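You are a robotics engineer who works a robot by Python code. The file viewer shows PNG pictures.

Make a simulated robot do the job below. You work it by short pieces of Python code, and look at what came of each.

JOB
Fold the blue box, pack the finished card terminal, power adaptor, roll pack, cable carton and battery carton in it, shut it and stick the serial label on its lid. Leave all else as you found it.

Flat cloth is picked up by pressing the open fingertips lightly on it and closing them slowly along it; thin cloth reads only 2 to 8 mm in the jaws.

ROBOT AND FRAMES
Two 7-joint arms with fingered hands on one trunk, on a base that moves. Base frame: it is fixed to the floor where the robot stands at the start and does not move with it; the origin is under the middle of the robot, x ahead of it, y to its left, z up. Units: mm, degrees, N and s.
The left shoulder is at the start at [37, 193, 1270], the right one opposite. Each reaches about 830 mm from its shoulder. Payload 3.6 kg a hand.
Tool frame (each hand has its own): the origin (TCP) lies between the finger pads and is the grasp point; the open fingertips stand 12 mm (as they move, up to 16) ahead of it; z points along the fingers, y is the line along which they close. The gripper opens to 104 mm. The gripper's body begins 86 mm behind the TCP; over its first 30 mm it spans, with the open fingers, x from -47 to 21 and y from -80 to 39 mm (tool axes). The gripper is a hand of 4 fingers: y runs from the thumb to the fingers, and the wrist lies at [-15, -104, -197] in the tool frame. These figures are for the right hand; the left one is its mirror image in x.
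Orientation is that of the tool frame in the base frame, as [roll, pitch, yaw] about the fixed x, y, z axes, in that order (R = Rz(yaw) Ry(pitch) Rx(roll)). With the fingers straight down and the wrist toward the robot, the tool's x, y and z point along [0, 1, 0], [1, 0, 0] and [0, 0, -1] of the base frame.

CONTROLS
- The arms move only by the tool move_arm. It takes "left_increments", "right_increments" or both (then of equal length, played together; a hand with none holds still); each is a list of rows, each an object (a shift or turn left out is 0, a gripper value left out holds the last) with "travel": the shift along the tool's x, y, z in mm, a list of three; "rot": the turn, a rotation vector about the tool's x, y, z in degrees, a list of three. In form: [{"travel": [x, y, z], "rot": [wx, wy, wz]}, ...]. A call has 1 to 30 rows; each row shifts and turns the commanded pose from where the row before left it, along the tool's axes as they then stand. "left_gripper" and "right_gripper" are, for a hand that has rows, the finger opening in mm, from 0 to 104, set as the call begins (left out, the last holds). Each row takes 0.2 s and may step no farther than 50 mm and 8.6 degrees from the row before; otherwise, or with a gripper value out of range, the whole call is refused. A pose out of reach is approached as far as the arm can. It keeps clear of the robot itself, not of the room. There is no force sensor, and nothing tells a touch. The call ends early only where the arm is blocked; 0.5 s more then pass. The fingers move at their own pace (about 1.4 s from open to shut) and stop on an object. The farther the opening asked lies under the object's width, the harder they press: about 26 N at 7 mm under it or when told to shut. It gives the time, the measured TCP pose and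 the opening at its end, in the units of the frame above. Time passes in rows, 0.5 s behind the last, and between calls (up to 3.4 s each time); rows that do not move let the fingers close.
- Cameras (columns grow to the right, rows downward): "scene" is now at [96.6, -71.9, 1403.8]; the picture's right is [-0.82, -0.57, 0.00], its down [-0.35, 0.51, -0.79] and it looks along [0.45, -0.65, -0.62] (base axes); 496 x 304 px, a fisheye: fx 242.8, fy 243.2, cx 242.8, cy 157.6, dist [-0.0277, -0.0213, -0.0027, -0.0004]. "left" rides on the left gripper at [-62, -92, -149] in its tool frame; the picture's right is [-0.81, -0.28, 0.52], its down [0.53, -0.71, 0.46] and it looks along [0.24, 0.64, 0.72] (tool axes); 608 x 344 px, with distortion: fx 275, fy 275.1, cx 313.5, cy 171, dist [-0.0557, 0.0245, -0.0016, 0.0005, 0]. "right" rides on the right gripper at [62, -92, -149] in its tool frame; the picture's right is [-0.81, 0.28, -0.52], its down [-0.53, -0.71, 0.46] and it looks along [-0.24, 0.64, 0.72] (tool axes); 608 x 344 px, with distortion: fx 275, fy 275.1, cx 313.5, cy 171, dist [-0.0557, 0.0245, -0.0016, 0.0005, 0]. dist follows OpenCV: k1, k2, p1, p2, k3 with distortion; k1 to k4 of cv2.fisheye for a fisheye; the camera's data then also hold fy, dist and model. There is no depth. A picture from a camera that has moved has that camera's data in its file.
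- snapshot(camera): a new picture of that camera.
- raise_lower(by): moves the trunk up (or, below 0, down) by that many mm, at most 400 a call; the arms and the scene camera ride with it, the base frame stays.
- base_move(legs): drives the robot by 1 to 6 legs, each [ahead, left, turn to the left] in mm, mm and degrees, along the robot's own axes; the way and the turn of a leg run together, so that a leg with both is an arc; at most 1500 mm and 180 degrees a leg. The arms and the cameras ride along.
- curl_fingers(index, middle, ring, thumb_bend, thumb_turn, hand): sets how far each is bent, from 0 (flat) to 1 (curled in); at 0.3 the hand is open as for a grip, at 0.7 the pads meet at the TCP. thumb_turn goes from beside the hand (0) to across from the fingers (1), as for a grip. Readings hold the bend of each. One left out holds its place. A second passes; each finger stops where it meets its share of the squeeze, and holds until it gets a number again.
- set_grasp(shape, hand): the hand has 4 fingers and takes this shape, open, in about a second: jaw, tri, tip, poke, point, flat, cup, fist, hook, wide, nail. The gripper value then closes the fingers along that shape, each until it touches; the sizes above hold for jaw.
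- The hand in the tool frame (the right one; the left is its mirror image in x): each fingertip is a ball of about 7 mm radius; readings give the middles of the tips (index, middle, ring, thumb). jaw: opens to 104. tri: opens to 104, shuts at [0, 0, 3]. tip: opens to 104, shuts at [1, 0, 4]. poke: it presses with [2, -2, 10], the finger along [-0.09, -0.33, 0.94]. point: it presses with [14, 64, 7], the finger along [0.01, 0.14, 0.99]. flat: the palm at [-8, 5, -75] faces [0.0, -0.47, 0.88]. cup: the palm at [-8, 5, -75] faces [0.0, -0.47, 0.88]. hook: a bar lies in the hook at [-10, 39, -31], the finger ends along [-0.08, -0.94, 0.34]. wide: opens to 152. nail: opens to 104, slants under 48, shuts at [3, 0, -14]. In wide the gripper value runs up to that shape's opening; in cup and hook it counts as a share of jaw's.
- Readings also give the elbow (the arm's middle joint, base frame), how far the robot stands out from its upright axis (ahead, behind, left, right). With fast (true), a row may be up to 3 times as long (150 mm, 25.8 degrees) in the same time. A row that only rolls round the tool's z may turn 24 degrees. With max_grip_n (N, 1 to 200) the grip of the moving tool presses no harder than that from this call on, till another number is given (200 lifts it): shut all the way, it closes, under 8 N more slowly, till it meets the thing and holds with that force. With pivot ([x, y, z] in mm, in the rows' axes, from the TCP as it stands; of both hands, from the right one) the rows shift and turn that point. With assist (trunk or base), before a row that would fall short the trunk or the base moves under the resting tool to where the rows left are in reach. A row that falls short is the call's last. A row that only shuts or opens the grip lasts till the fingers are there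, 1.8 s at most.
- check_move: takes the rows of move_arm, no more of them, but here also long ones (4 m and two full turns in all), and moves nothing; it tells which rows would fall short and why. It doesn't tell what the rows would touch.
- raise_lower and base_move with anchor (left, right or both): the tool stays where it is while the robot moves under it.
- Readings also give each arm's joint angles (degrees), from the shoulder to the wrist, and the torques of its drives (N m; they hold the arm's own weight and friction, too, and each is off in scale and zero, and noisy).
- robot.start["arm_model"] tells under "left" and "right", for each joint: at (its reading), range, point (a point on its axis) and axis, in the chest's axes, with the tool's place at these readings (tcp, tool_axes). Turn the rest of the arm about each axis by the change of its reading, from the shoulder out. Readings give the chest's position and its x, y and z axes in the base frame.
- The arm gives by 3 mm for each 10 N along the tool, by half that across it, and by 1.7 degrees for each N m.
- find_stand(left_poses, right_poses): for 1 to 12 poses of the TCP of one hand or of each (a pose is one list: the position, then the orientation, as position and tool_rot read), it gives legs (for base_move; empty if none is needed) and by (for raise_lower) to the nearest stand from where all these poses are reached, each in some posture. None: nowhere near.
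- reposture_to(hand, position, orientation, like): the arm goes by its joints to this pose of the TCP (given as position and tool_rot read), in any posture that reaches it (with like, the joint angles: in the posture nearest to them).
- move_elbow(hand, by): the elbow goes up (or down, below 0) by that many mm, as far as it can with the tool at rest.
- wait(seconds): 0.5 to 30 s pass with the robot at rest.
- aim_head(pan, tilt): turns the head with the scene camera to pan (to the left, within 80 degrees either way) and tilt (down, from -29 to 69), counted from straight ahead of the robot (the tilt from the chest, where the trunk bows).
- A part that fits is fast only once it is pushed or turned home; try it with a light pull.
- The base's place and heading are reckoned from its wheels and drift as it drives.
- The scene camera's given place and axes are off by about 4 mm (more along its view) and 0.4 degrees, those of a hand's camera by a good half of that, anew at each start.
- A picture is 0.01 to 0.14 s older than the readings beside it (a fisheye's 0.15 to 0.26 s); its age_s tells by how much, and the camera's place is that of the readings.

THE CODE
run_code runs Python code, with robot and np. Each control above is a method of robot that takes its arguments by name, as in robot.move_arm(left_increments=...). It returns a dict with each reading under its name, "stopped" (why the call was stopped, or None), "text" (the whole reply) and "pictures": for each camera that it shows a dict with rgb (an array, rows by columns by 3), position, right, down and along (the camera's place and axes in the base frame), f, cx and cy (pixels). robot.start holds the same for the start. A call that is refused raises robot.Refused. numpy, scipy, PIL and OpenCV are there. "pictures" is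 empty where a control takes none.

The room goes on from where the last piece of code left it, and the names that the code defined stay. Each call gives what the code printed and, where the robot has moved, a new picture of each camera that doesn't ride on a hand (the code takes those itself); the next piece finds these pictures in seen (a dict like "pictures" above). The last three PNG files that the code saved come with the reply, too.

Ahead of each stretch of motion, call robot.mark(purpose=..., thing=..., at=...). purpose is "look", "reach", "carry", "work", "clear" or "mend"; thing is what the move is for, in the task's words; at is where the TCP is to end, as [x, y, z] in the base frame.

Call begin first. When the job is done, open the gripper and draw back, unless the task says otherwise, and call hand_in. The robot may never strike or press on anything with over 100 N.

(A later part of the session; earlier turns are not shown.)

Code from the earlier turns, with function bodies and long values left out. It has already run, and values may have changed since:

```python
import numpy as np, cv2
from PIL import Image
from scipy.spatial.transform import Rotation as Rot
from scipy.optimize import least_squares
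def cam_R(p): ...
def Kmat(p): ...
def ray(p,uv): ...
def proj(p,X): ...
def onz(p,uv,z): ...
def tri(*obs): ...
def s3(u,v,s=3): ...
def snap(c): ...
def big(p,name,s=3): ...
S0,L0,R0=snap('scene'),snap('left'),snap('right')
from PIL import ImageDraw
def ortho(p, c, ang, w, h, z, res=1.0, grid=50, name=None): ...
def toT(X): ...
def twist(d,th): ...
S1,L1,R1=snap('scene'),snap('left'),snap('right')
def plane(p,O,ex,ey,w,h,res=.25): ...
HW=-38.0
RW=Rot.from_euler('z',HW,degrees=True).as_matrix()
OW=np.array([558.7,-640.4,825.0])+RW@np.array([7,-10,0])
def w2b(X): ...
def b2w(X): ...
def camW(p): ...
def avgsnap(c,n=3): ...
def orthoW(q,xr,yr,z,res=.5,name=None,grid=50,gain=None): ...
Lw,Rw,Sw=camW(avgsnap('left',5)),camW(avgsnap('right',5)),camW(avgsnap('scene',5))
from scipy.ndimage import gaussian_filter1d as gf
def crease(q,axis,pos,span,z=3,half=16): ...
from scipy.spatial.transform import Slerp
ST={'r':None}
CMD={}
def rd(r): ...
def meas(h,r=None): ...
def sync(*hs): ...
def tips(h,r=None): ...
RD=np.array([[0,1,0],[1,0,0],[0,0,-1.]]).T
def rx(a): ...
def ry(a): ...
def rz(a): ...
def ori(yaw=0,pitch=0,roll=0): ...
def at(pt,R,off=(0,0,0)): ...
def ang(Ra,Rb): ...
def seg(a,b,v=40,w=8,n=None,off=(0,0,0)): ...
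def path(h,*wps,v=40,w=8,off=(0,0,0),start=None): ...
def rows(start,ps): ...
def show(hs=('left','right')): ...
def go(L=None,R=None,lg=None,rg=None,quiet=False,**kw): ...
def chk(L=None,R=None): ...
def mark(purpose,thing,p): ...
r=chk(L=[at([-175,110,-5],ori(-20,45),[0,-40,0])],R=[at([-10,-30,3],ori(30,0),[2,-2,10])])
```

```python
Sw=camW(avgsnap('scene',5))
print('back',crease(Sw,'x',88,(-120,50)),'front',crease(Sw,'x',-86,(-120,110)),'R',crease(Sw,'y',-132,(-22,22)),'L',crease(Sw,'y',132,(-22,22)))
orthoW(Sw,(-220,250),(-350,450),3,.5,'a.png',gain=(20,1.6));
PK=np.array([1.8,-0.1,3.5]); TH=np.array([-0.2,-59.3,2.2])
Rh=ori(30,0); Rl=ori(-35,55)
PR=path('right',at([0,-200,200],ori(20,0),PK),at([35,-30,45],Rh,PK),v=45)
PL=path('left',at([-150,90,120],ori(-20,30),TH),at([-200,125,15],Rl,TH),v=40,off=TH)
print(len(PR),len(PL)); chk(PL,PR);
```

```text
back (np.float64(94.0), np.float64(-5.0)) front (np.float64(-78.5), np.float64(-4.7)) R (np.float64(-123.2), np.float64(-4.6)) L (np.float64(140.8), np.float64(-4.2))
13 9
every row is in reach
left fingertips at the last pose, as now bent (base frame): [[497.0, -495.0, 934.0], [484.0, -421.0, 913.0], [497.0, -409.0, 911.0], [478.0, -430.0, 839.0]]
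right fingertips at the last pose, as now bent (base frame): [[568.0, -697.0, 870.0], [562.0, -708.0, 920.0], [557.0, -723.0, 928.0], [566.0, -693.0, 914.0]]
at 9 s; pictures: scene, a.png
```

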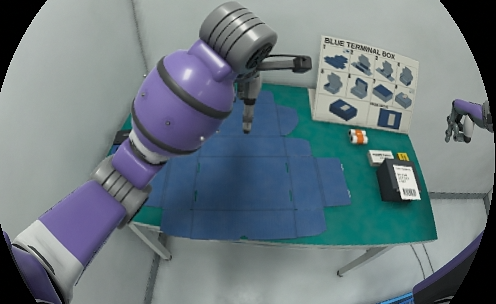

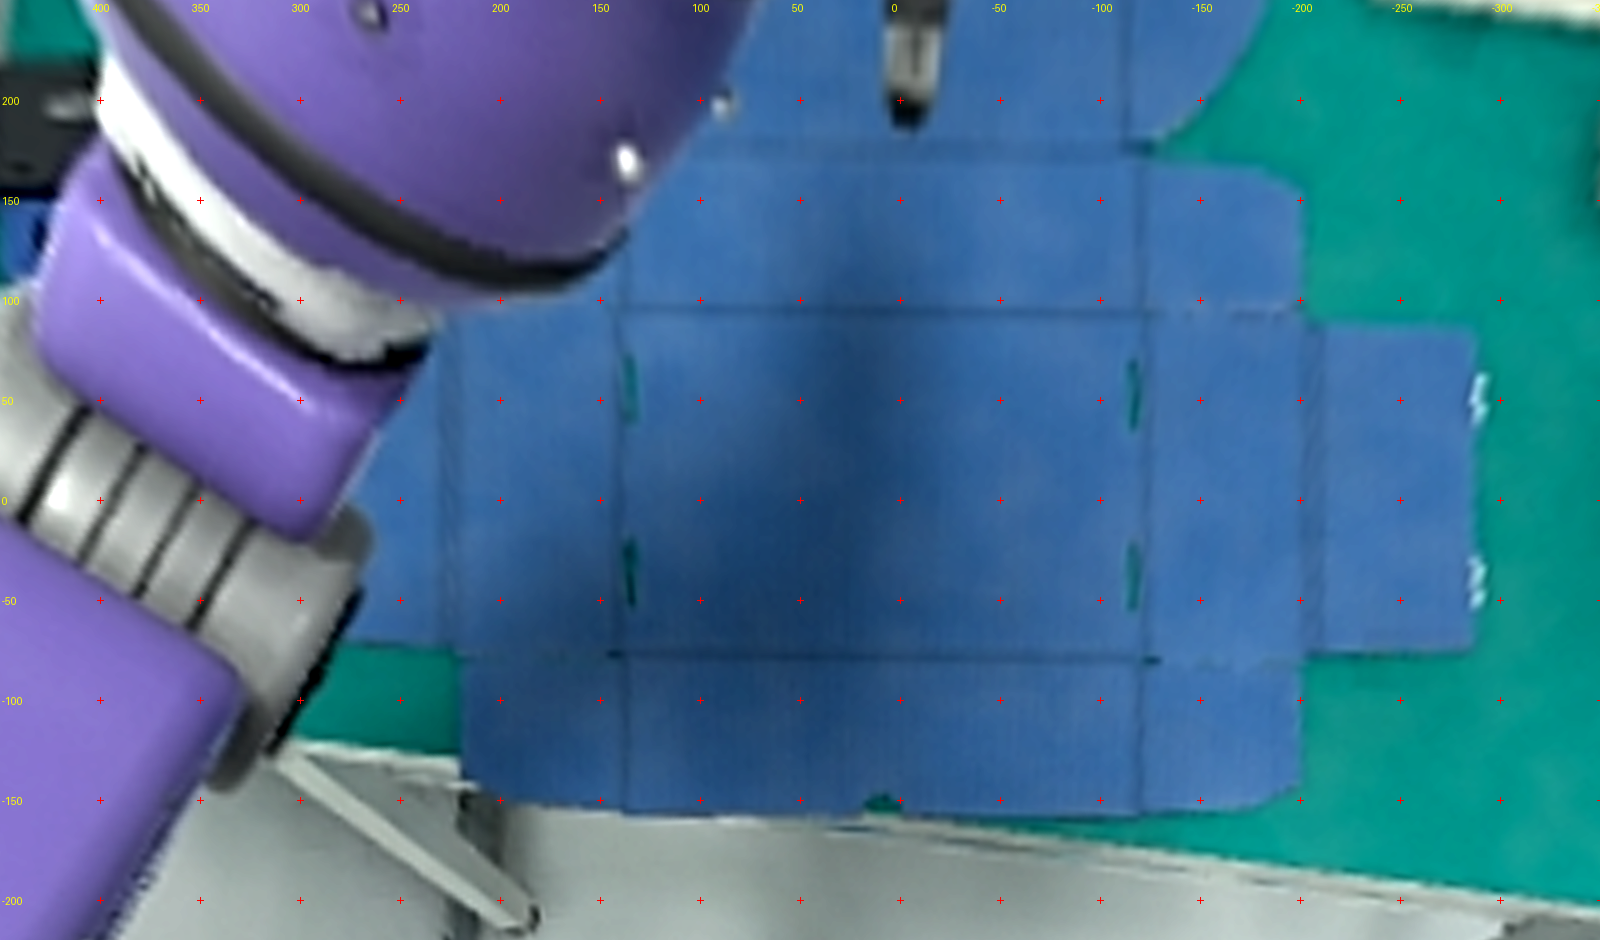

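```python
mark('reach','blue box',PR[-1][0])
go(PL,PR)
def views(s=2,n=2):
    global Sw,Lw,Rw
    Sw,Lw,Rw=[camW(avgsnap(c,n)) for c in ('scene','left','right')]
    big(Sw,'a.png',3);big(Lw,'b.png',s);big(Rw,'c.png',s)
views()
```

```text
left tcp [-173.8  106.1   64.4] meas-cmd [-0.3 -0.6 -0.4] rot err 0.3 open 104.0 elbow [-455.9  455.9  258.4] 
   tips [[-145.3, 85.4, 110.8], [-201.4, 136.9, 89.4], [-199.7, 154.5, 90.6], [-200.7, 125.2, 14.3]] 
   q [2.6, 57.3, -56.4, 117.1, -115.9, -42.1, 139.8] tau [3.14, 4.46, 4.3, 3.82, -0.21, -0.68, 0.27]
right tcp [ 38.2 -29.7  48.5] meas-cmd [2.2 1.8 0. ] rot err 0.3 open 0.0 elbow [-258.5 -283.1  202.9] 
   tips [[36.2, -26.7, 46.0], [39.8, -39.9, 95.0], [44.8, -54.7, 103.5], [32.7, -26.1, 89.3]] 
   q [48.8, 22.6, -45.2, 95.9, 29.1, -67.4, 15.4] tau [11.57, 1.53, 5.14, 4.81, -0.33, 0.67, 0.15]
at 12 s; pictures: scene, a.png, b.png, c.png
```

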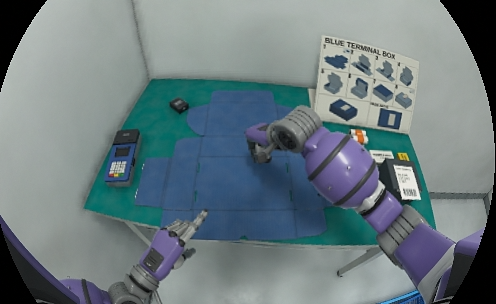

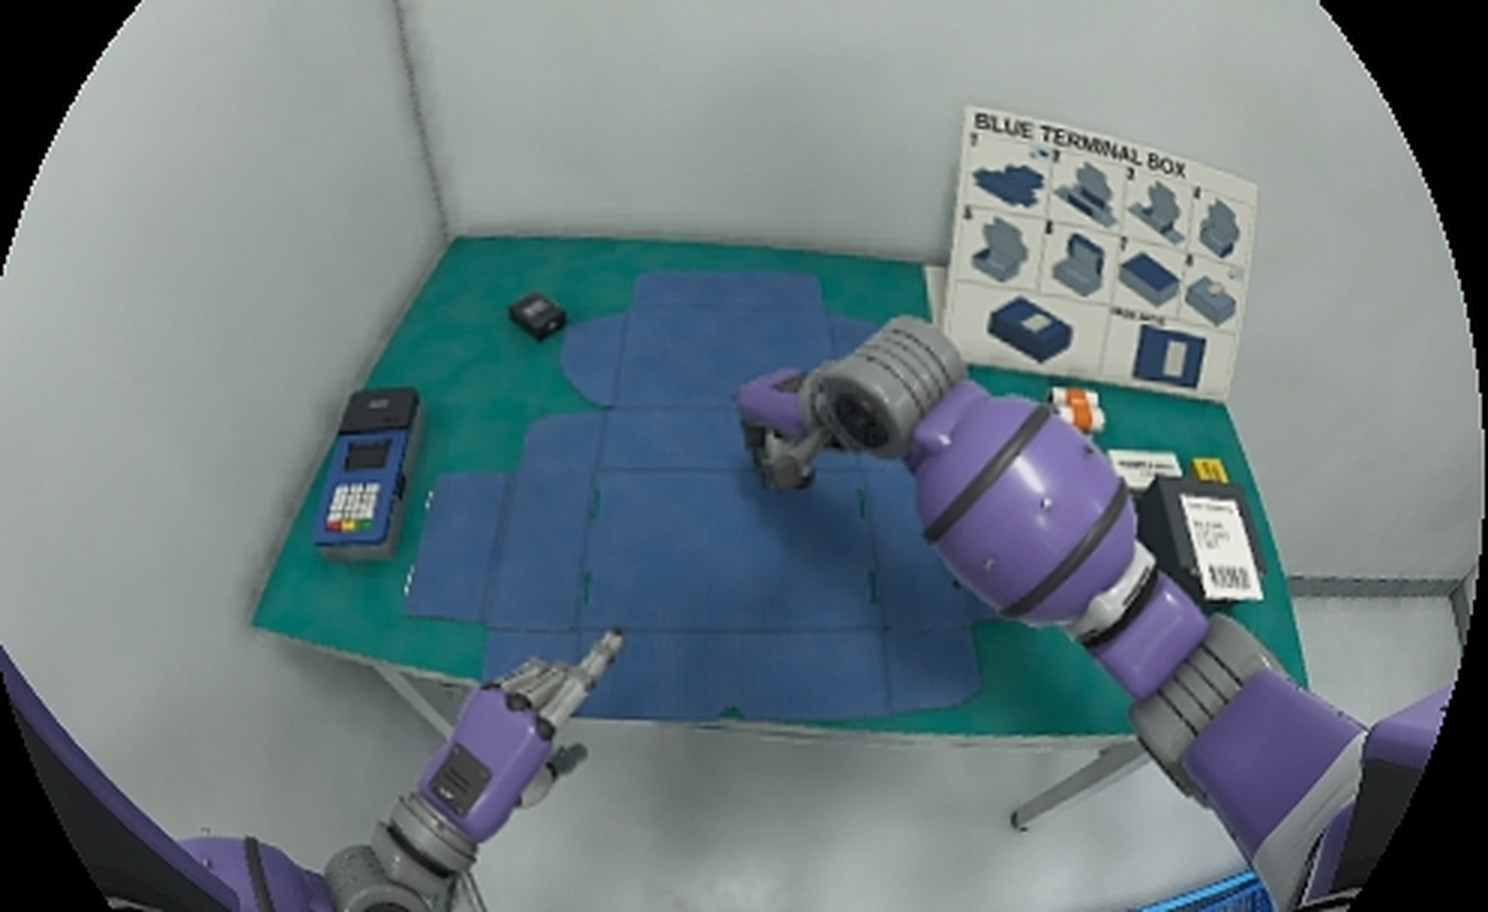

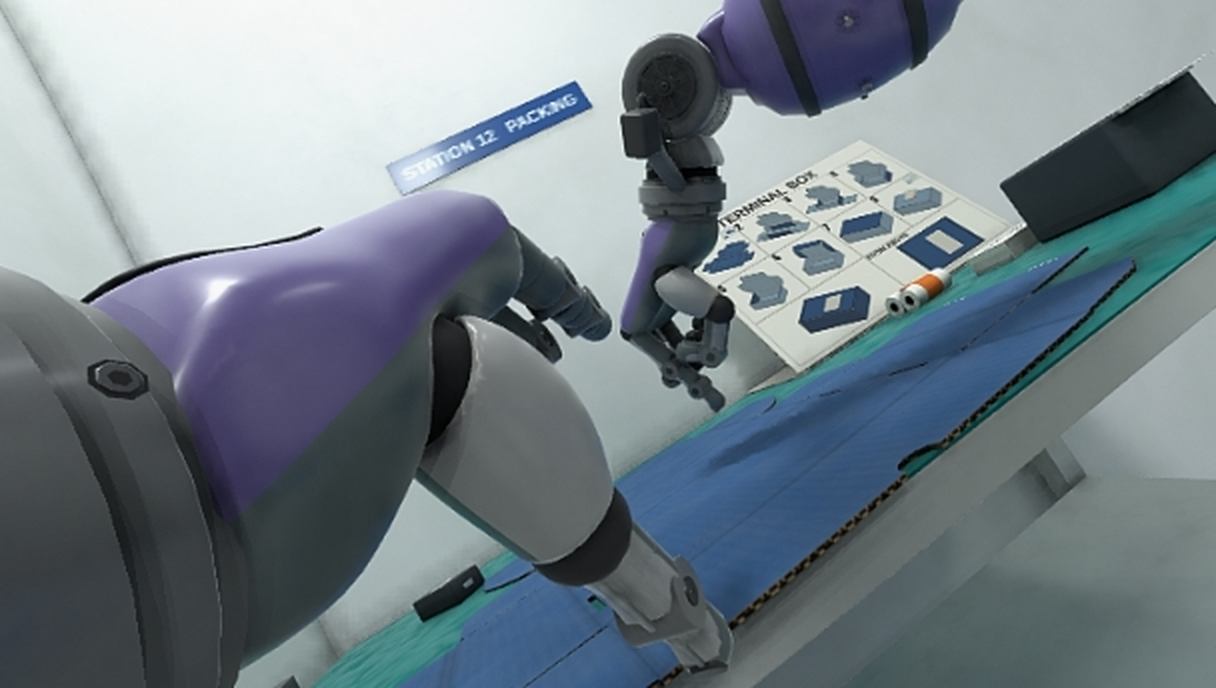

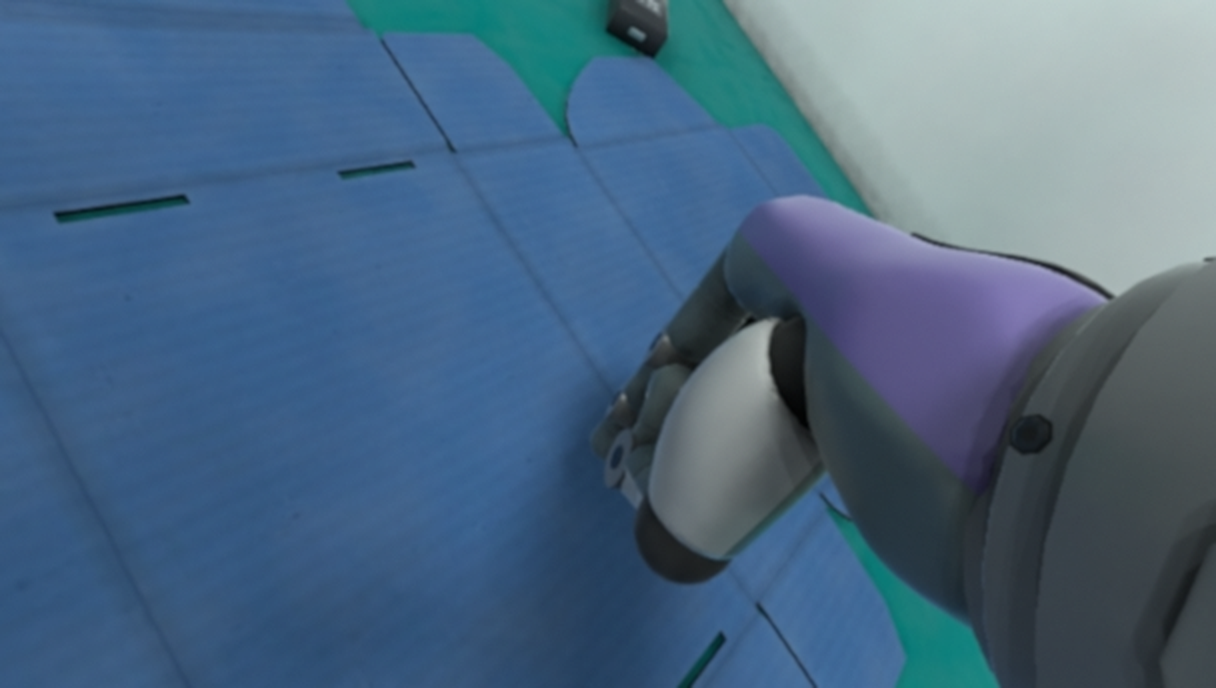

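```python
print(ST['r']['stands out'],ST['r']['robot x, y, heading'],b2w([*ST['r']['robot x, y, heading'][:2],0]),b2w(ST['r']['chest position']))
def crop(q,box,name,s=6,gain=None):
    im=q['rgb'][box[1]:box[3],box[0]:box[2]]
    if gain: im=np.clip((im.astype(float)-gain[0])*gain[1],0,255).astype(np.uint8)
    I=Image.fromarray(im).resize((im.shape[1]*s,im.shape[0]*s),Image.LANCZOS); d=ImageDraw.Draw(I)
    for u in range(-(-box[0]//20)*20,box[2],20): d.text(((u-box[0]+.5)*s,0),'|'+str(u),fill='yellow')
    for v in range(-(-box[1]//20)*20,box[3],20): d.text((0,(v-box[1]+.5)*s-5),'-'+str(v),fill='yellow')
    I.save(name); return I
crop(Lw,(300,100,600,344),'b.png',5,gain=(0,1.5))
# wall: floor line in the first pictures (base frame), and the corner line
print('floor/wall',[toT(onz(L0,s3(*uv),0)) for uv in [(1318,1000),(1390,690)]],[toT(onz(R0,s3(*uv),0)) for uv in [(10,668),(500,592)]])
print('corner',toT(tri((S0,s3(372,240)),(R0,s3(1200,155)))[0]), 'table corner',toT([765,-205,828]))
print('elbow T',toT(np.array(ST['r']['left_elbow'])))
orthoW(Rw,(-130,350),(-250,350),3,.5,'c.png',gain=(20,1.6));
print('back',crease(Rw,'x',86,(20,110)),'front',crease(Rw,'x',-86,(0,60)),'L',crease(Rw,'y',132,(-22,22)),'R',crease(Rw,'y',-132,(66,82)))
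```

```text
[561.0, 260.0, 517.0, 369.0] [197.8, -351.7, -38.5] [-469.1   15.3 -825. ] [-450.9   12.8  449.5]
floor/wall [array([254.1, 415.2,   0. ]), array([656.8, 420.4,   0. ])] [array([228.6, 416.5,   0. ]), array([727.8, 409.9,   0. ])]
corner [1228.5  374.5 1025.7] table corner [685.9 396.  828. ]
elbow T [ 348.   330.1 1083.4]
back (np.float64(84.8), np.float64(-8.5)) front (np.float64(-99.2), np.float64(-12.1)) L (np.float64(134.0), np.float64(-8.3)) R (np.float64(-125.0), np.float64(-8.1))
at 12 s; pictures: b.png, c.png
```

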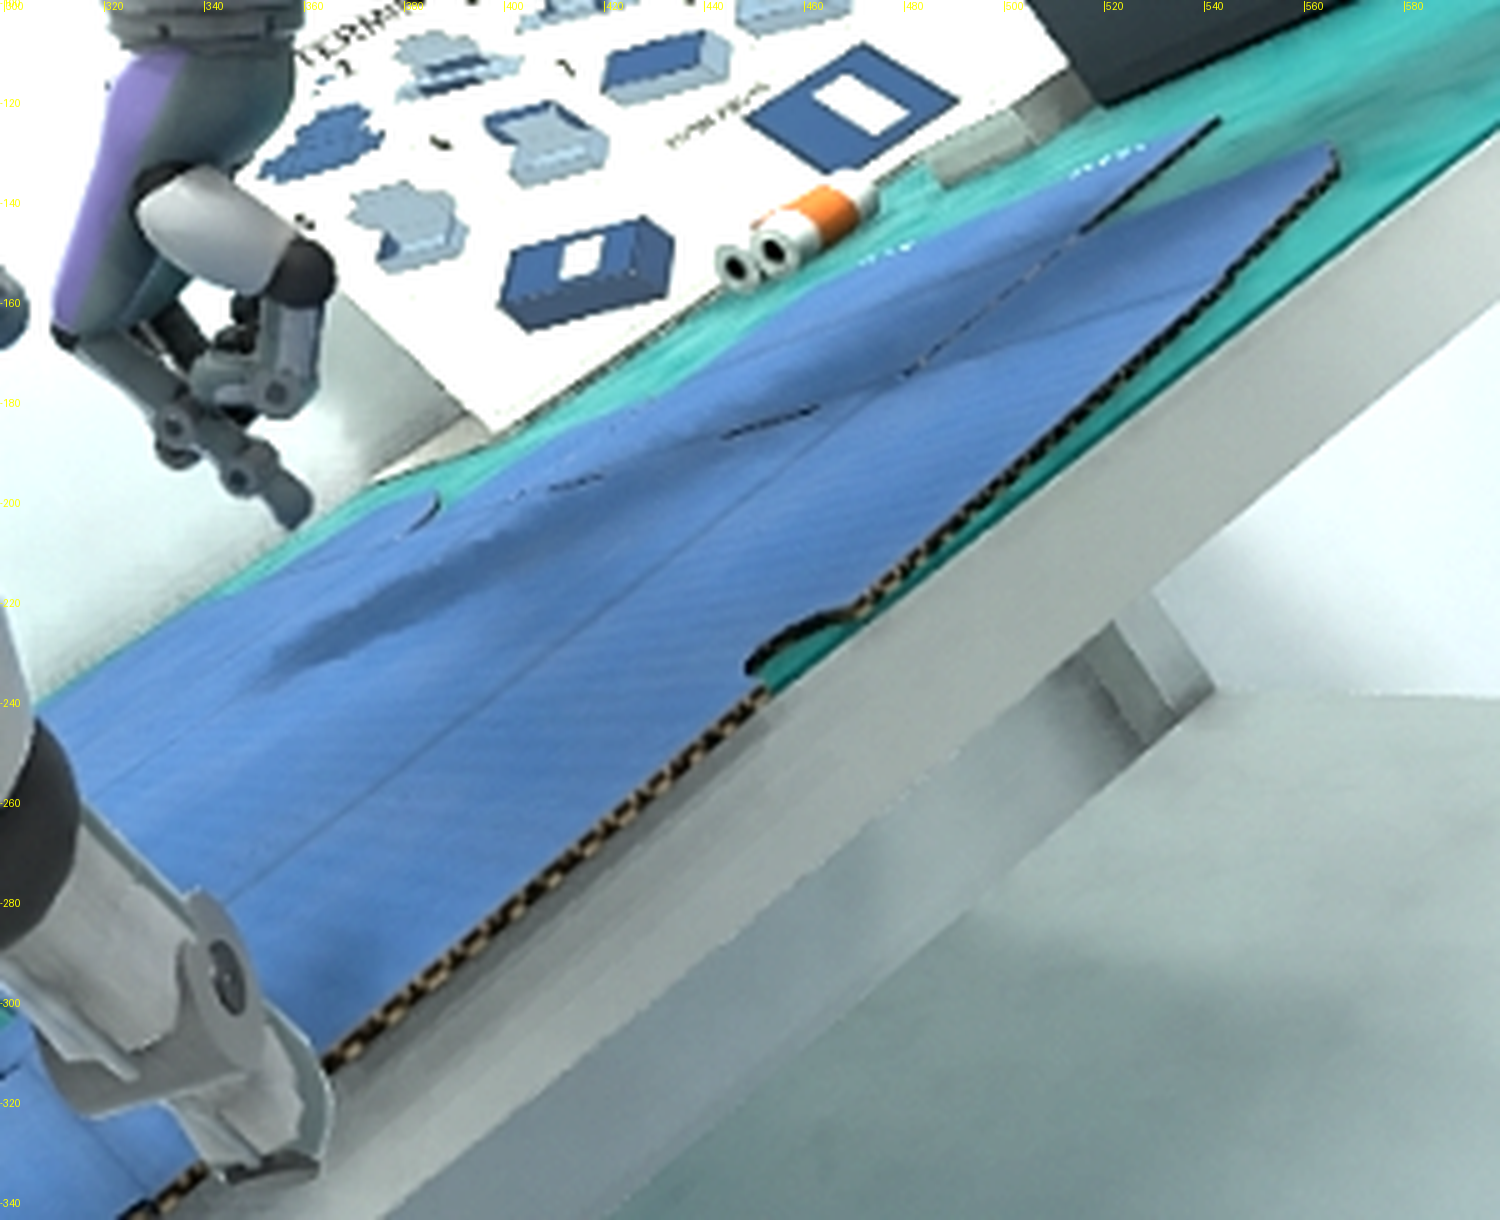

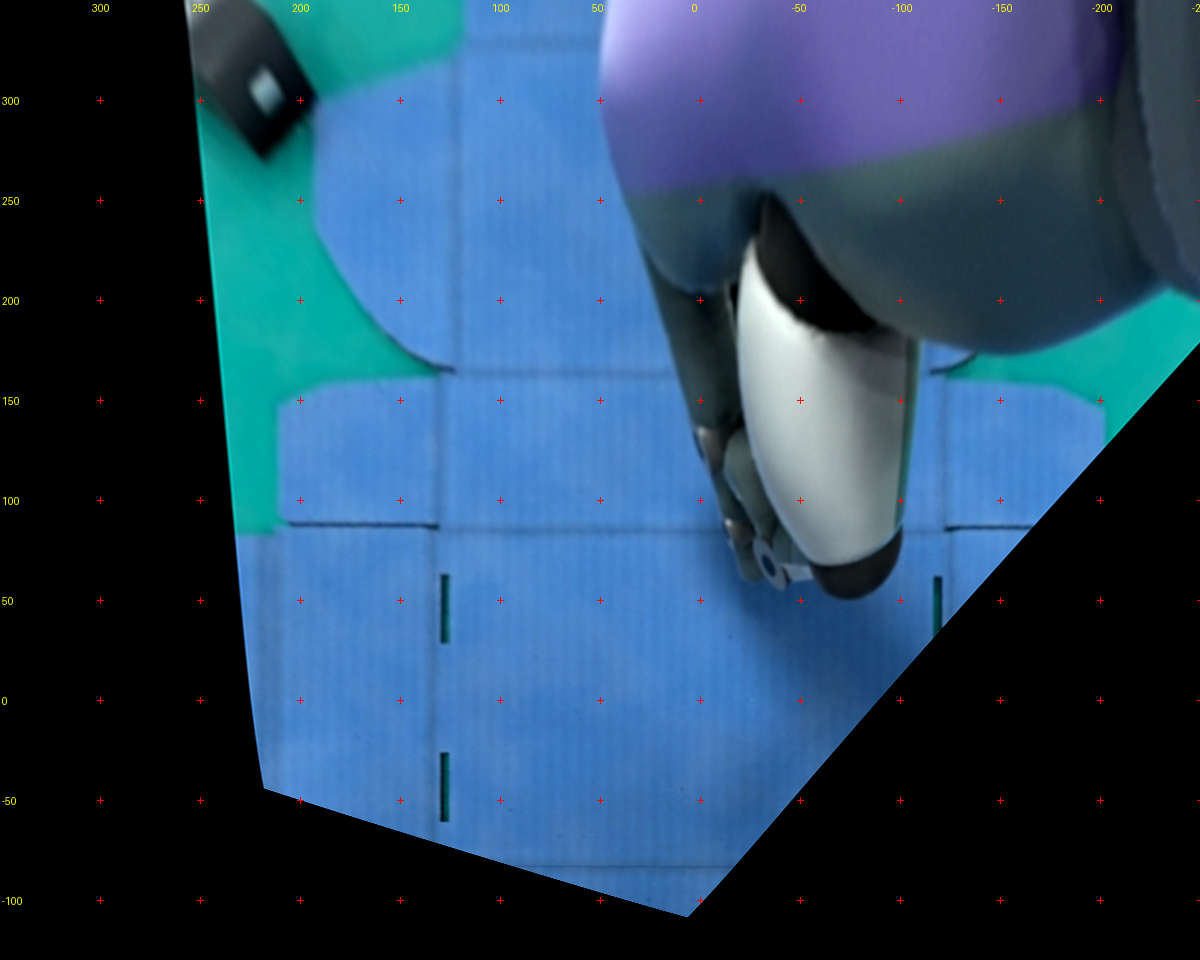

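```python
VIEWS={'L1':Lw,'R2':Rw,'S2':Sw,'L0':camW(L1),'R1':camW(R1)}
mark('reach','blue box',CMD['right'][0])
r=rd(robot.base_move(legs=[[0,-90,0]],anchor='both')); print(r['stopped'],r['stands out'],b2w([*r['robot x, y, heading'][:2],0]),r['robot x, y, heading']); show(); print(toT(np.array(r['left_elbow'])))
views()
print('back',crease(Rw,'x',86,(20,110)),'L',crease(Rw,'y',132,(-22,22)))
```

```text
None [561.0, 260.0, 551.0, 294.0] [-469.2  -75.6 -825. ] [141.8, -423.3, -38.7]
left tcp [-175.5  105.6   64.3] meas-cmd [-2.  -1.1 -0.5] rot err 0.4 open 104.0 elbow [-443.6  402.1  315.7] 
   tips [[-146.9, 85.0, 110.7], [-203.1, 136.5, 89.3], [-201.5, 154.0, 90.4], [-202.5, 124.6, 14.2]] 
   q [2.3, 70.3, -57.2, 112.0, -121.1, -53.1, 156.2] tau [2.81, 6.35, 4.71, 2.83, -0.08, -0.8, 0.24]
right tcp [ 37.8 -29.9  48.6] meas-cmd [1.8 1.6 0.1] rot err 0.2 open 0.0 elbow [-242.2 -302.3  197.4] 
   tips [[35.8, -26.9, 46.1], [39.3, -40.2, 95.1], [44.3, -55.1, 103.6], [32.2, -26.5, 89.4]] 
   q [51.8, 9.7, -49.7, 88.3, 20.4, -69.4, 20.5] tau [11.64, -1.58, 4.01, 5.04, -0.32, 0.57, 0.06]
[ 366.8  278.2 1140.7]
back (np.float64(84.8), np.float64(-8.4)) L (np.float64(134.5), np.float64(-8.3))
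at 14 s; pictures: scene, a.png, b.png, c.png
```

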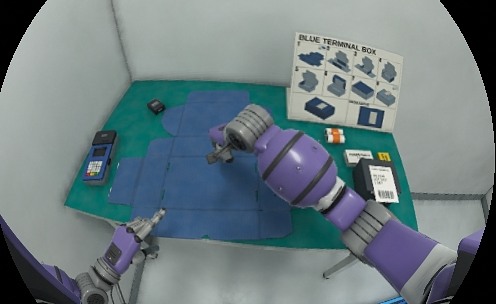

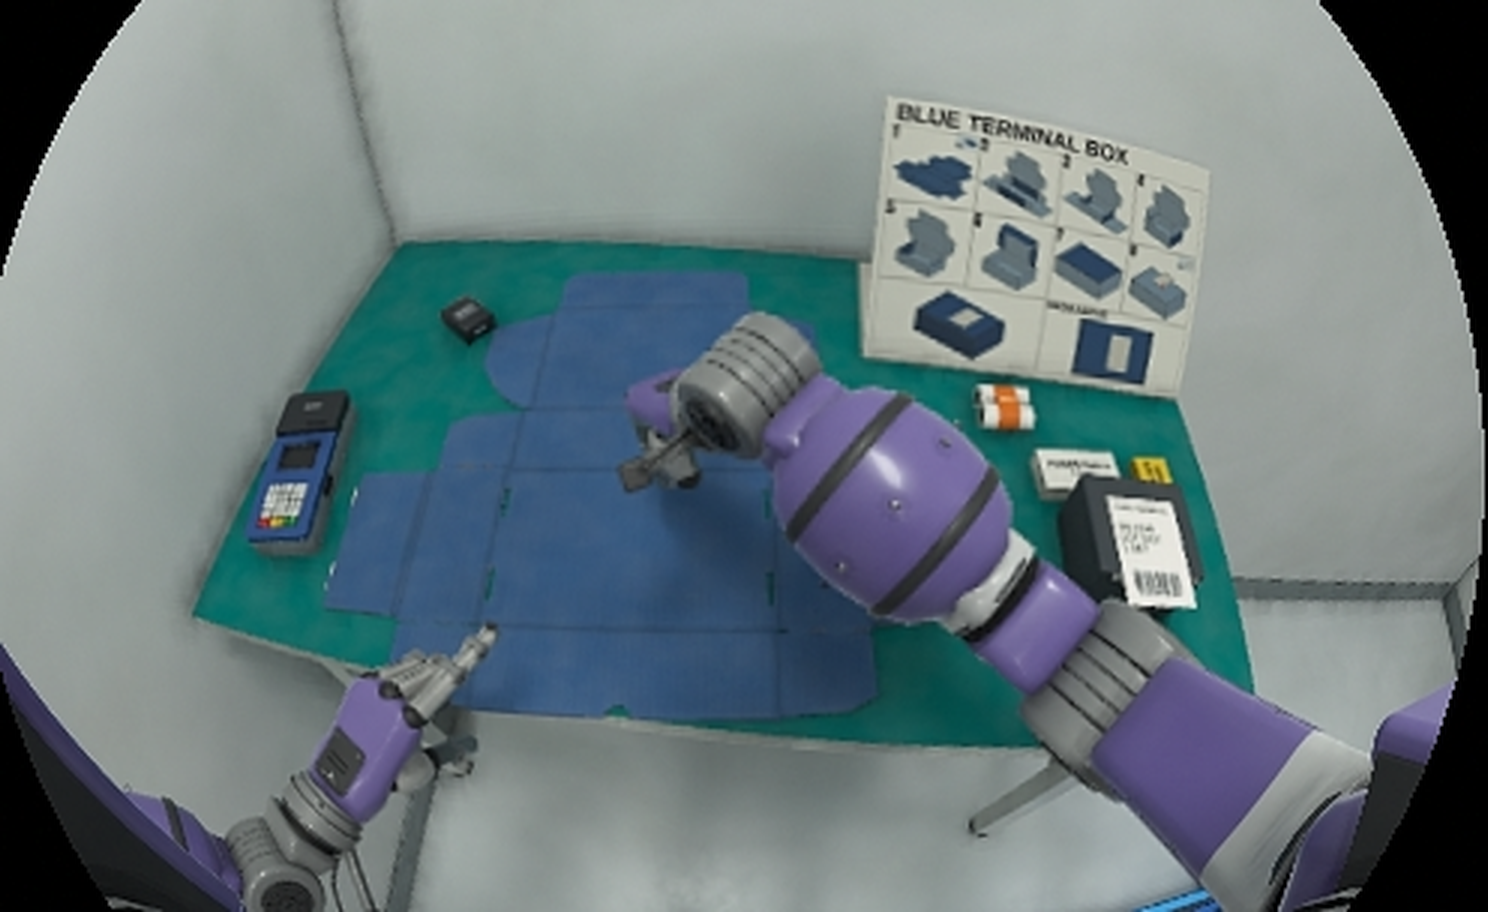

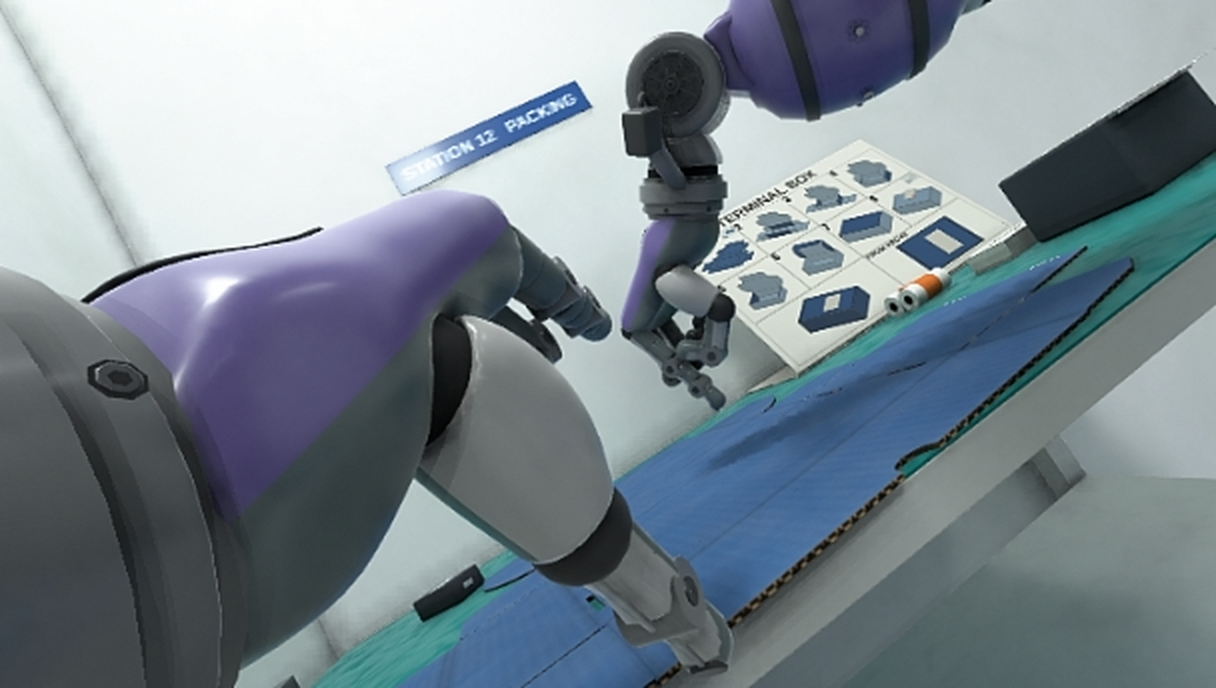

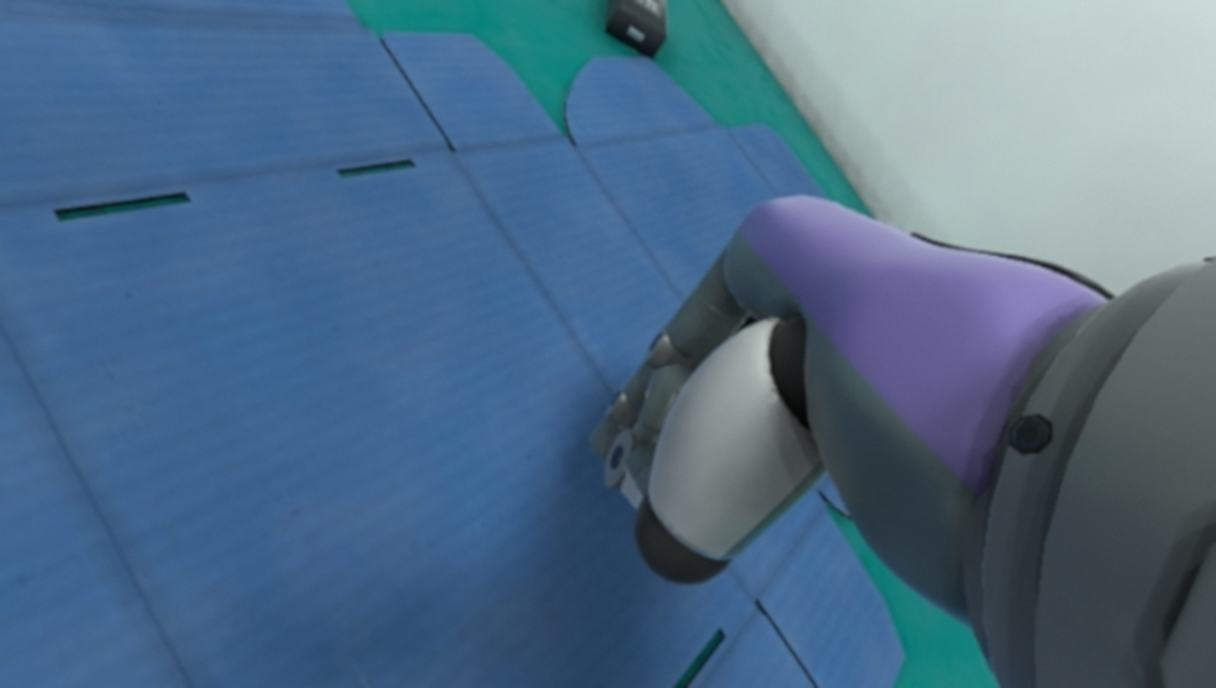

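```python
sync()
mark('work','blue box',at([35,-28,4],Rh,PK)[0])
go(R=path('right',at([35,-28,14],Rh,PK)+(20,),at([35,-28,4],Rh,PK)+(5,)))
print(ST['r']['right_fingertips'],ST['r']['right_bend'])
```

```text
right tcp [ 37.8 -31.1   7.8] meas-cmd [ 1.8 -1.6  0.3] rot err 0.2 open 0.0 elbow [-251.  -301.1  193.4] 
   tips [[35.8, -28.1, 5.3], [39.3, -41.4, 54.3], [44.4, -56.3, 62.8], [32.3, -27.7, 48.6]] 
   q [49.5, 8.8, -50.7, 82.8, 18.5, -62.9, 19.8] tau [10.47, -1.82, 3.3, 4.74, -0.16, 0.37, 0.08]
[[3.6, -0.2, 2.5], [-9.6, -4.0, -46.5], [-25.0, -7.1, -55.0], [5.8, -3.2, -40.8]] [0.71, 0.93, 0.95, 1.0, 1.0]
at 15 s; pictures: scene
```

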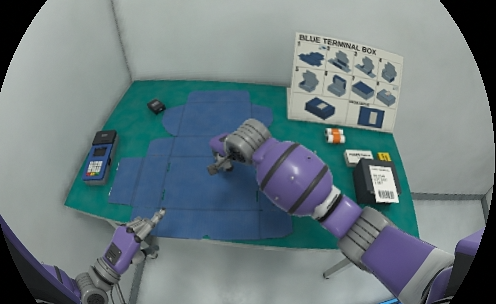

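```python
for z in (-1,-5,-9):
    go(R=path('right',at([35,-28,z],Rh,PK)+(5,)))
    print(ST['r']['right_fingertips'][0],ST['r']['right_bend'])
    if tips('right')[0][2]-1.3-z>3.5: break
```

```text
right tcp [ 38.1 -28.    7.5] meas-cmd [2.1 1.5 5. ] rot err 0.3 open 0.0 elbow [-252.7 -299.4  192.8] 
   tips [[35.5, -26.4, 5.4], [39.2, -38.5, 54.0], [44.1, -53.4, 62.5], [32.2, -24.7, 48.3]] 
   q [49.4, 8.7, -50.6, 82.4, 18.3, -62.1, 19.7] tau [6.47, -1.08, 1.07, 1.96, 0.21, -0.83, 0.05]
[2.7, -1.4, 2.1] [0.71, 0.93, 0.95, 1.0, 1.0]
at 16 s; pictures: scene
```

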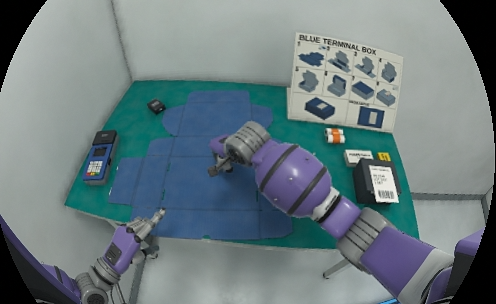

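```python
def shiftW(d,dth=0):
    # move the work frame by d (in W) and turn it by dth
    global OW,RW,HW
    d=np.array(d,float); Rn=rz(dth)
    for h in CMD: CMD[h]=(Rn.T@(CMD[h][0]-d),Rn.T@CMD[h][1])
    for q in VIEWS.values():
        q['position']=Rn.T@(q['position']-d)
        for k in ['right','down','along']: q[k]=Rn.T@q[k]
    OW=OW+RW@d; RW=RW@Rn; HW+=dth
shiftW([0,0,-4.6])
views()
for nm,q in [('L0',VIEWS['L0']),('R1',VIEWS['R1']),('R2',VIEWS['R2']),('Rnow',Rw),('S2',VIEWS['S2']),('Snow',Sw)]:
    f=lambda *a: '%6.1f(%4.1f)'%crease(q,*a)
    print(nm,'back',f('x',88,(-120,-80)),f('x',88,(40,110)),'front',f('x',-84,(-120,-95)),f('x',-84,(0,40)),'lid',f('x',168,(-110,-60)),f('x',168,(40,110)),'R',f('y',-132,(-22,22)),f('y',-132,(66,82)),'L',f('y',134,(-22,22)))
orthoW(Lw,(-220,-40),(-250,250),3,.33,'b.png',grid=20,gain=(20,1.6));orthoW(Sw,(-220,450),(-600,480),3,.7,'a.png',gain=(20,1.6));
```

```text
L0 back   88.0(-8.9)   89.8(-8.5) front  -86.2(-9.2)  -70.5( 0.0) lid  170.0(-9.4)  171.5(-8.1) R -131.5(-8.1) -132.0(-8.2) L  137.0(-4.8)
R1 back   86.8(-6.8)  101.5( 0.0) front  -70.5( 0.0)  -70.5( 0.0) lid  167.2(-6.2)  165.0(-1.1) R -128.5(-7.0) -128.8(-6.8) L  147.5( 0.0)
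R2 back   74.8(-5.3)   88.5(-8.4) front  -70.5( 0.0)  -83.5(-8.7) lid  181.5(-3.5)  169.0(-6.4) R -118.5( 0.0) -127.5(-8.3) L  137.8(-8.2)
Rnow back   86.8(-6.3)   87.5(-8.7) front  -70.5( 0.0)  -97.2(-17.2) lid  154.8(-0.4)  167.8(-6.7) R -118.5( 0.0) -125.8(-9.0) L  139.0(-8.7)
S2 back   97.0(-4.5)   98.8(-5.1) front  -76.5(-5.0)  -76.0(-6.2) lid  157.8(-1.7)  181.5(-1.3) R -125.0(-3.9) -125.2(-2.8) L  141.2(-4.7)
Snow back   74.8(-4.2)   98.5(-4.4) front  -77.2(-4.5)  -75.8(-5.2) lid  174.5(-4.7)  181.5(-2.2) R -135.2(-6.5) -118.5(-2.8) L  142.0(-4.2)
at 16 s; pictures: c.png, b.png, a.png
```

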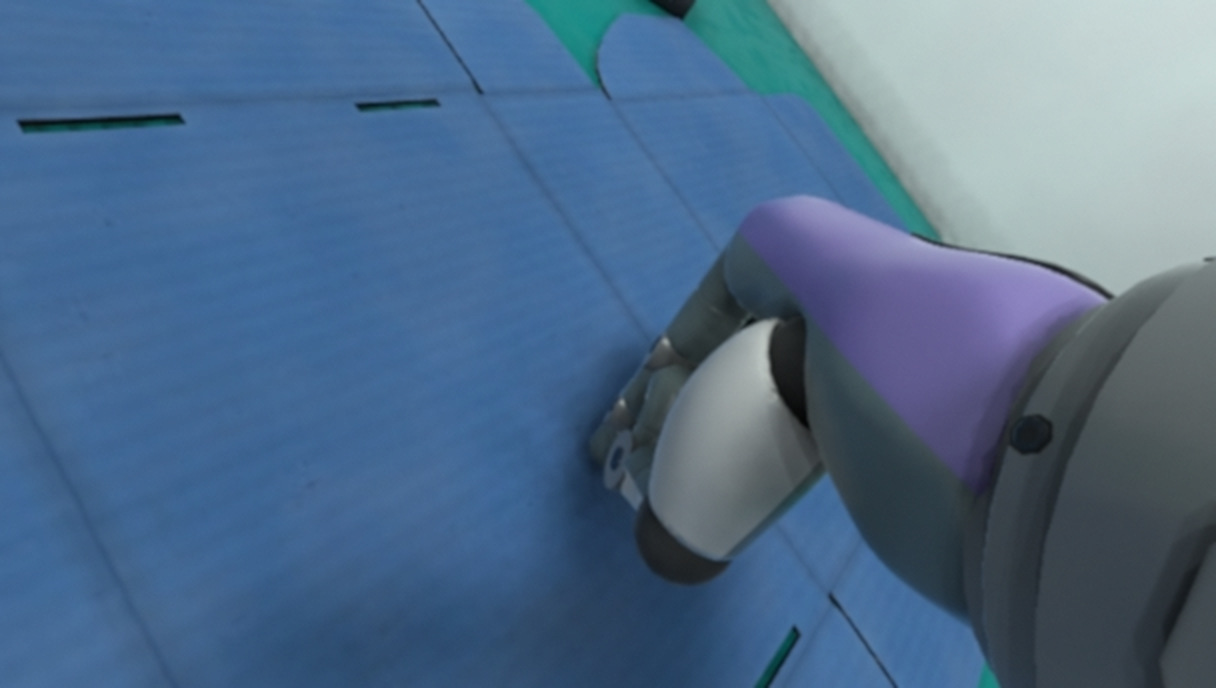

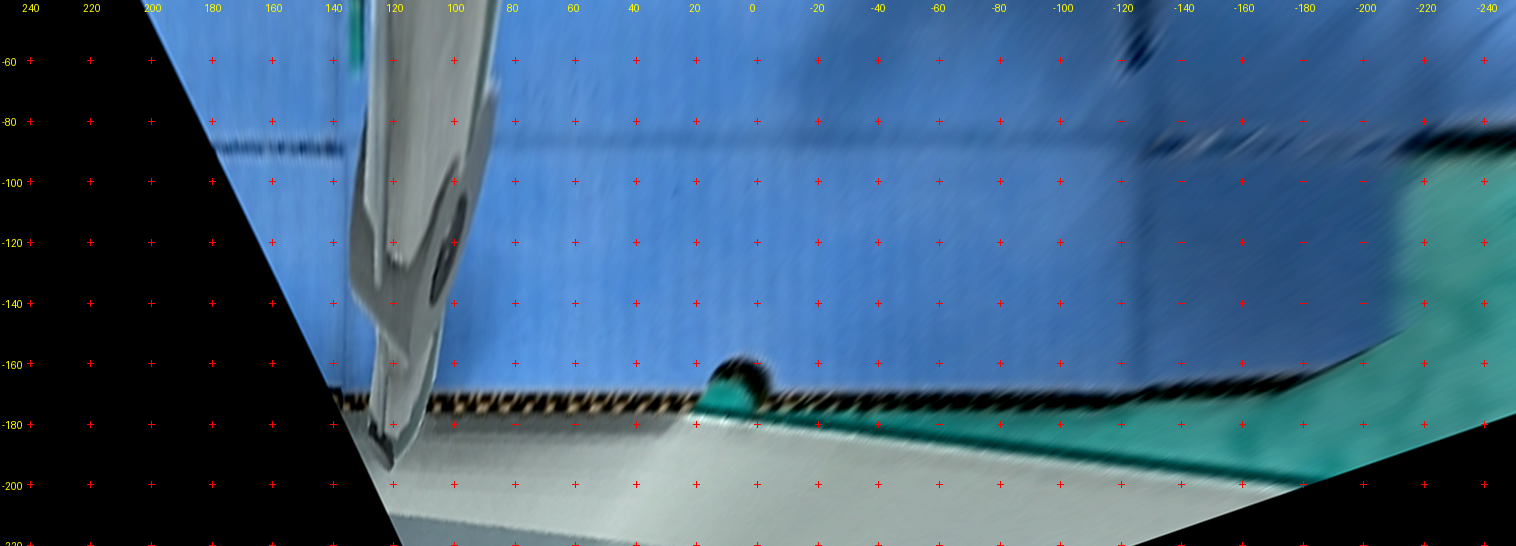

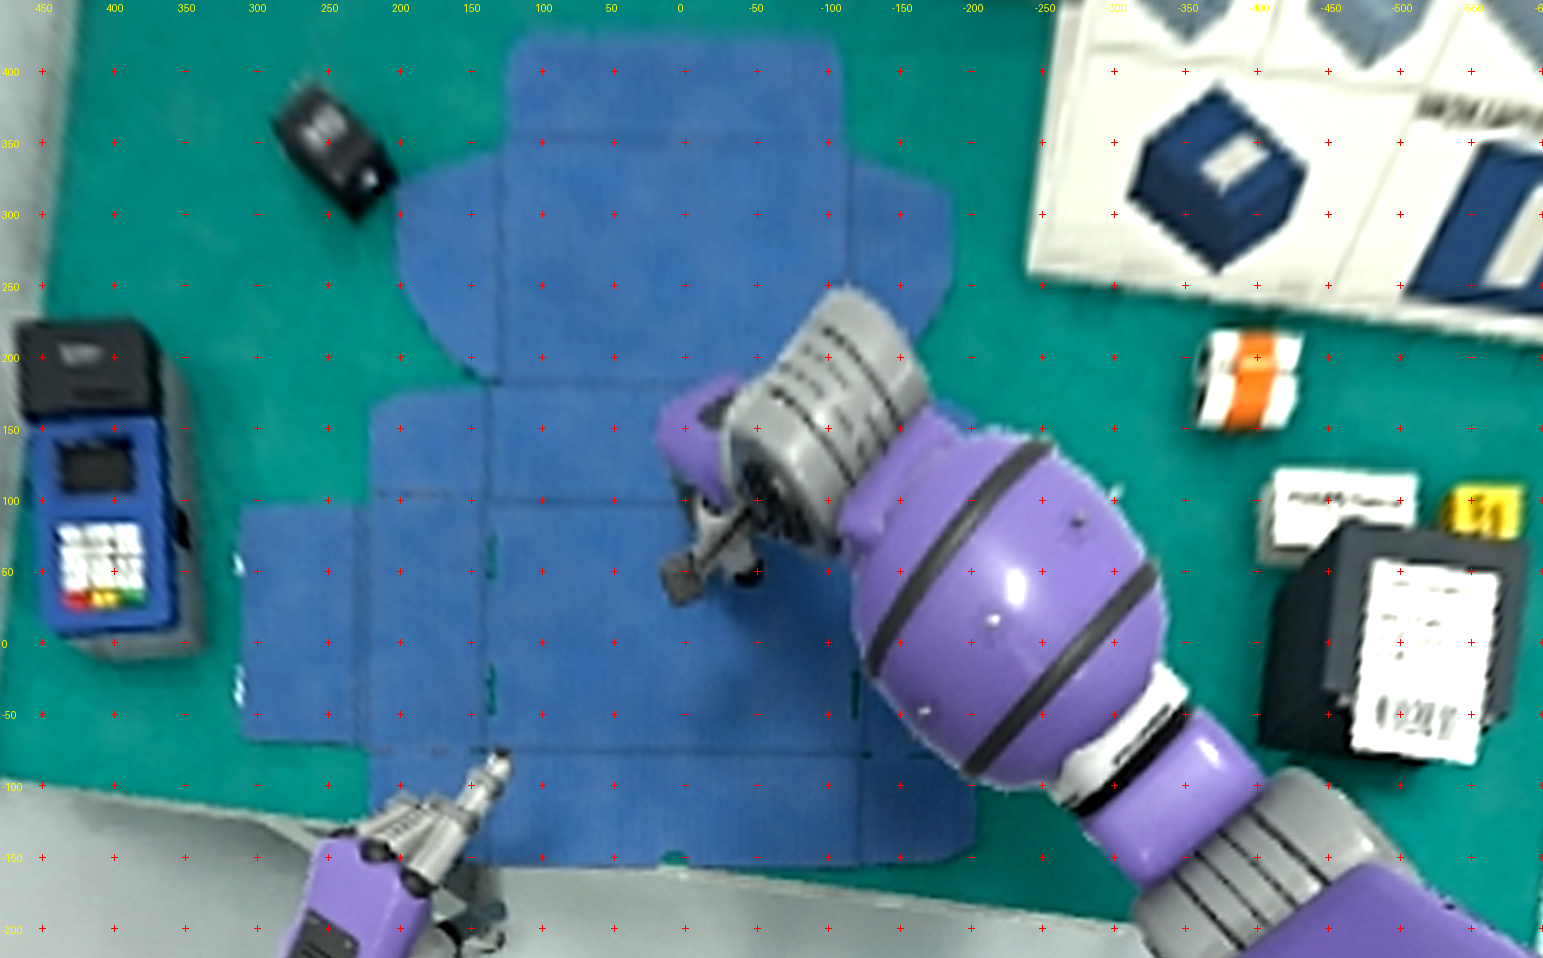

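```python
VIEWS['S3']=Sw; VIEWS['L3']=Lw; VIEWS['R3']=Rw
shiftW([1,4.5,0],-0.3)
# scene correction: small turn in the camera's own axes, from blank corners
def fitscene(q,pairs):
    def res(x):
        R=cam_R(q)@Rot.from_rotvec(x[:3],degrees=True).as_matrix(); qq=dict(q,right=R[:,0],down=R[:,1],along=R[:,2],position=q['position']+cam_R(q)@x[3:])
        return np.r_[np.concatenate([(proj(qq,X)[0]-uv)/.4 for X,uv in pairs]),x[:3]/.5,x[3:]/5]
    s=least_squares(res,np.zeros(6)); print(s.x,np.abs(s.fun[:-6]*.4).max()); return s.x
q=VIEWS['S2']; pairs=[]
def xing(q,x,y,sx,sy,dx=9,dy=3):
    return crease(q,'x',x+dx,(y+sy[0],y+sy[1]),half=10)[0],crease(q,'y',y+dy,(x+sx[0],x+sx[1]),half=10)[0]
for X,sx,sy in [((86.5,133),(-16,-4),(-45,-10)),((-86.5,133),(12,28),(-45,-10)),((-86.5,-133),(12,28),(10,45)),((168,122),(20,70),(-50,-10)),((340,122),(-60,-10),(-60,-10))]:
    m=xing(q,*X,sx,sy); print(X,m); pairs.append(([*X,3],proj(q,[*m,3])[0]))
SC=fitscene(q,pairs)
_camW=camW
def camW(p):
    q=_camW(p)
    if p['model']=='fisheye':
        R0_=cam_R(q); R=R0_@Rot.from_rotvec(SC[:3],degrees=True).as_matrix()
        q.update(right=R[:,0],down=R[:,1],along=R[:,2],position=q['position']+R0_@SC[3:])
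    return q
Rl=ori(-30,62)
def arcF(a,r=66,y=108): return np.array([-86.5-r*np.cos(np.radians(a)),y,1.5+r*np.sin(np.radians(a))])
P1=path('left',at([-192,120,-14],Rl,TH)+(20,),at([-168,108,-14],Rl,TH)+(10,),off=TH)
P2=[at(p,Rl,TH) for p in ([-168,108,-8],[-167.5,108,-2],[-166,108,5],[-161,108,12],[-153,108,20])]+[at(arcF(a),ori(-30,62-(a-25)*.15),TH) for a in np.arange(28,111,11.7)]
chk(P1+P2);
```

```text
(86.5, 133) (np.float64(97.8), np.float64(133.5))
(-86.5, 133) (np.float64(-77.0), np.float64(137.2))
(-86.5, -133) (np.float64(-77.0), np.float64(-130.0))
(168, 122) (np.float64(181.0), np.float64(126.5))
(340, 122) (np.float64(351.8), np.float64(127.2))
[-0.3  0.1 -0.1  1.2  4.6 -3.9] 1.0243467618082605
every row is in reach
left fingertips at the last pose, as now bent (base frame): [[607.0, -597.0, 972.0], [587.0, -522.0, 958.0], [599.0, -508.0, 960.0], [579.0, -525.0, 883.0]]
at 16 s; pictures: scene
```

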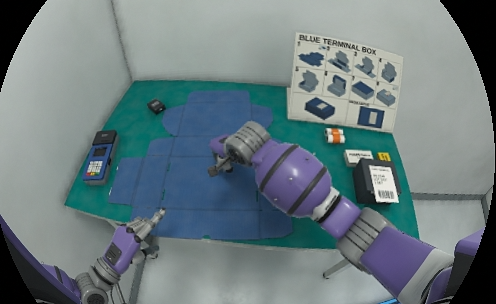

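```python
mark('work','blue box',P2[-1][0])
Rr=path('right',(CMD['right'][0]+[0,0,-2],CMD['right'][1]))
go(P1+P2[:6],Rr); views()
```

```text
left tcp [-125.    95.6   83.2] meas-cmd [-3.1  0.6 -2.5] rot err 0.7 open 98.9 elbow [-444.1  377.9  291.5] 
   tips [[-99.0, 80.0, 133.0], [-157.1, 125.2, 103.8], [-157.0, 142.9, 104.1], [-150.0, 110.8, 28.3]] 
   q [7.1, 64.3, -54.5, 108.8, -119.1, -52.8, 156.4] tau [7.65, 5.5, 7.32, 4.53, -0.19, -1.35, 0.27]
right tcp [ 37.6 -33.   15. ] meas-cmd [2.5 0.8 9.9] rot err 0.8 open 0.0 elbow [-253.8 -303.9  194.4] 
   tips [[38.4, -30.5, 11.1], [38.5, -43.7, 61.4], [43.6, -58.6, 69.9], [31.5, -30.0, 55.8]] 
   q [49.3, 8.8, -50.5, 82.6, 18.4, -61.7, 19.6] tau [3.76, 1.51, 0.2, -0.1, -0.13, -1.16, -0.18]
at 19 s; pictures: scene, a.png, b.png, c.png
```

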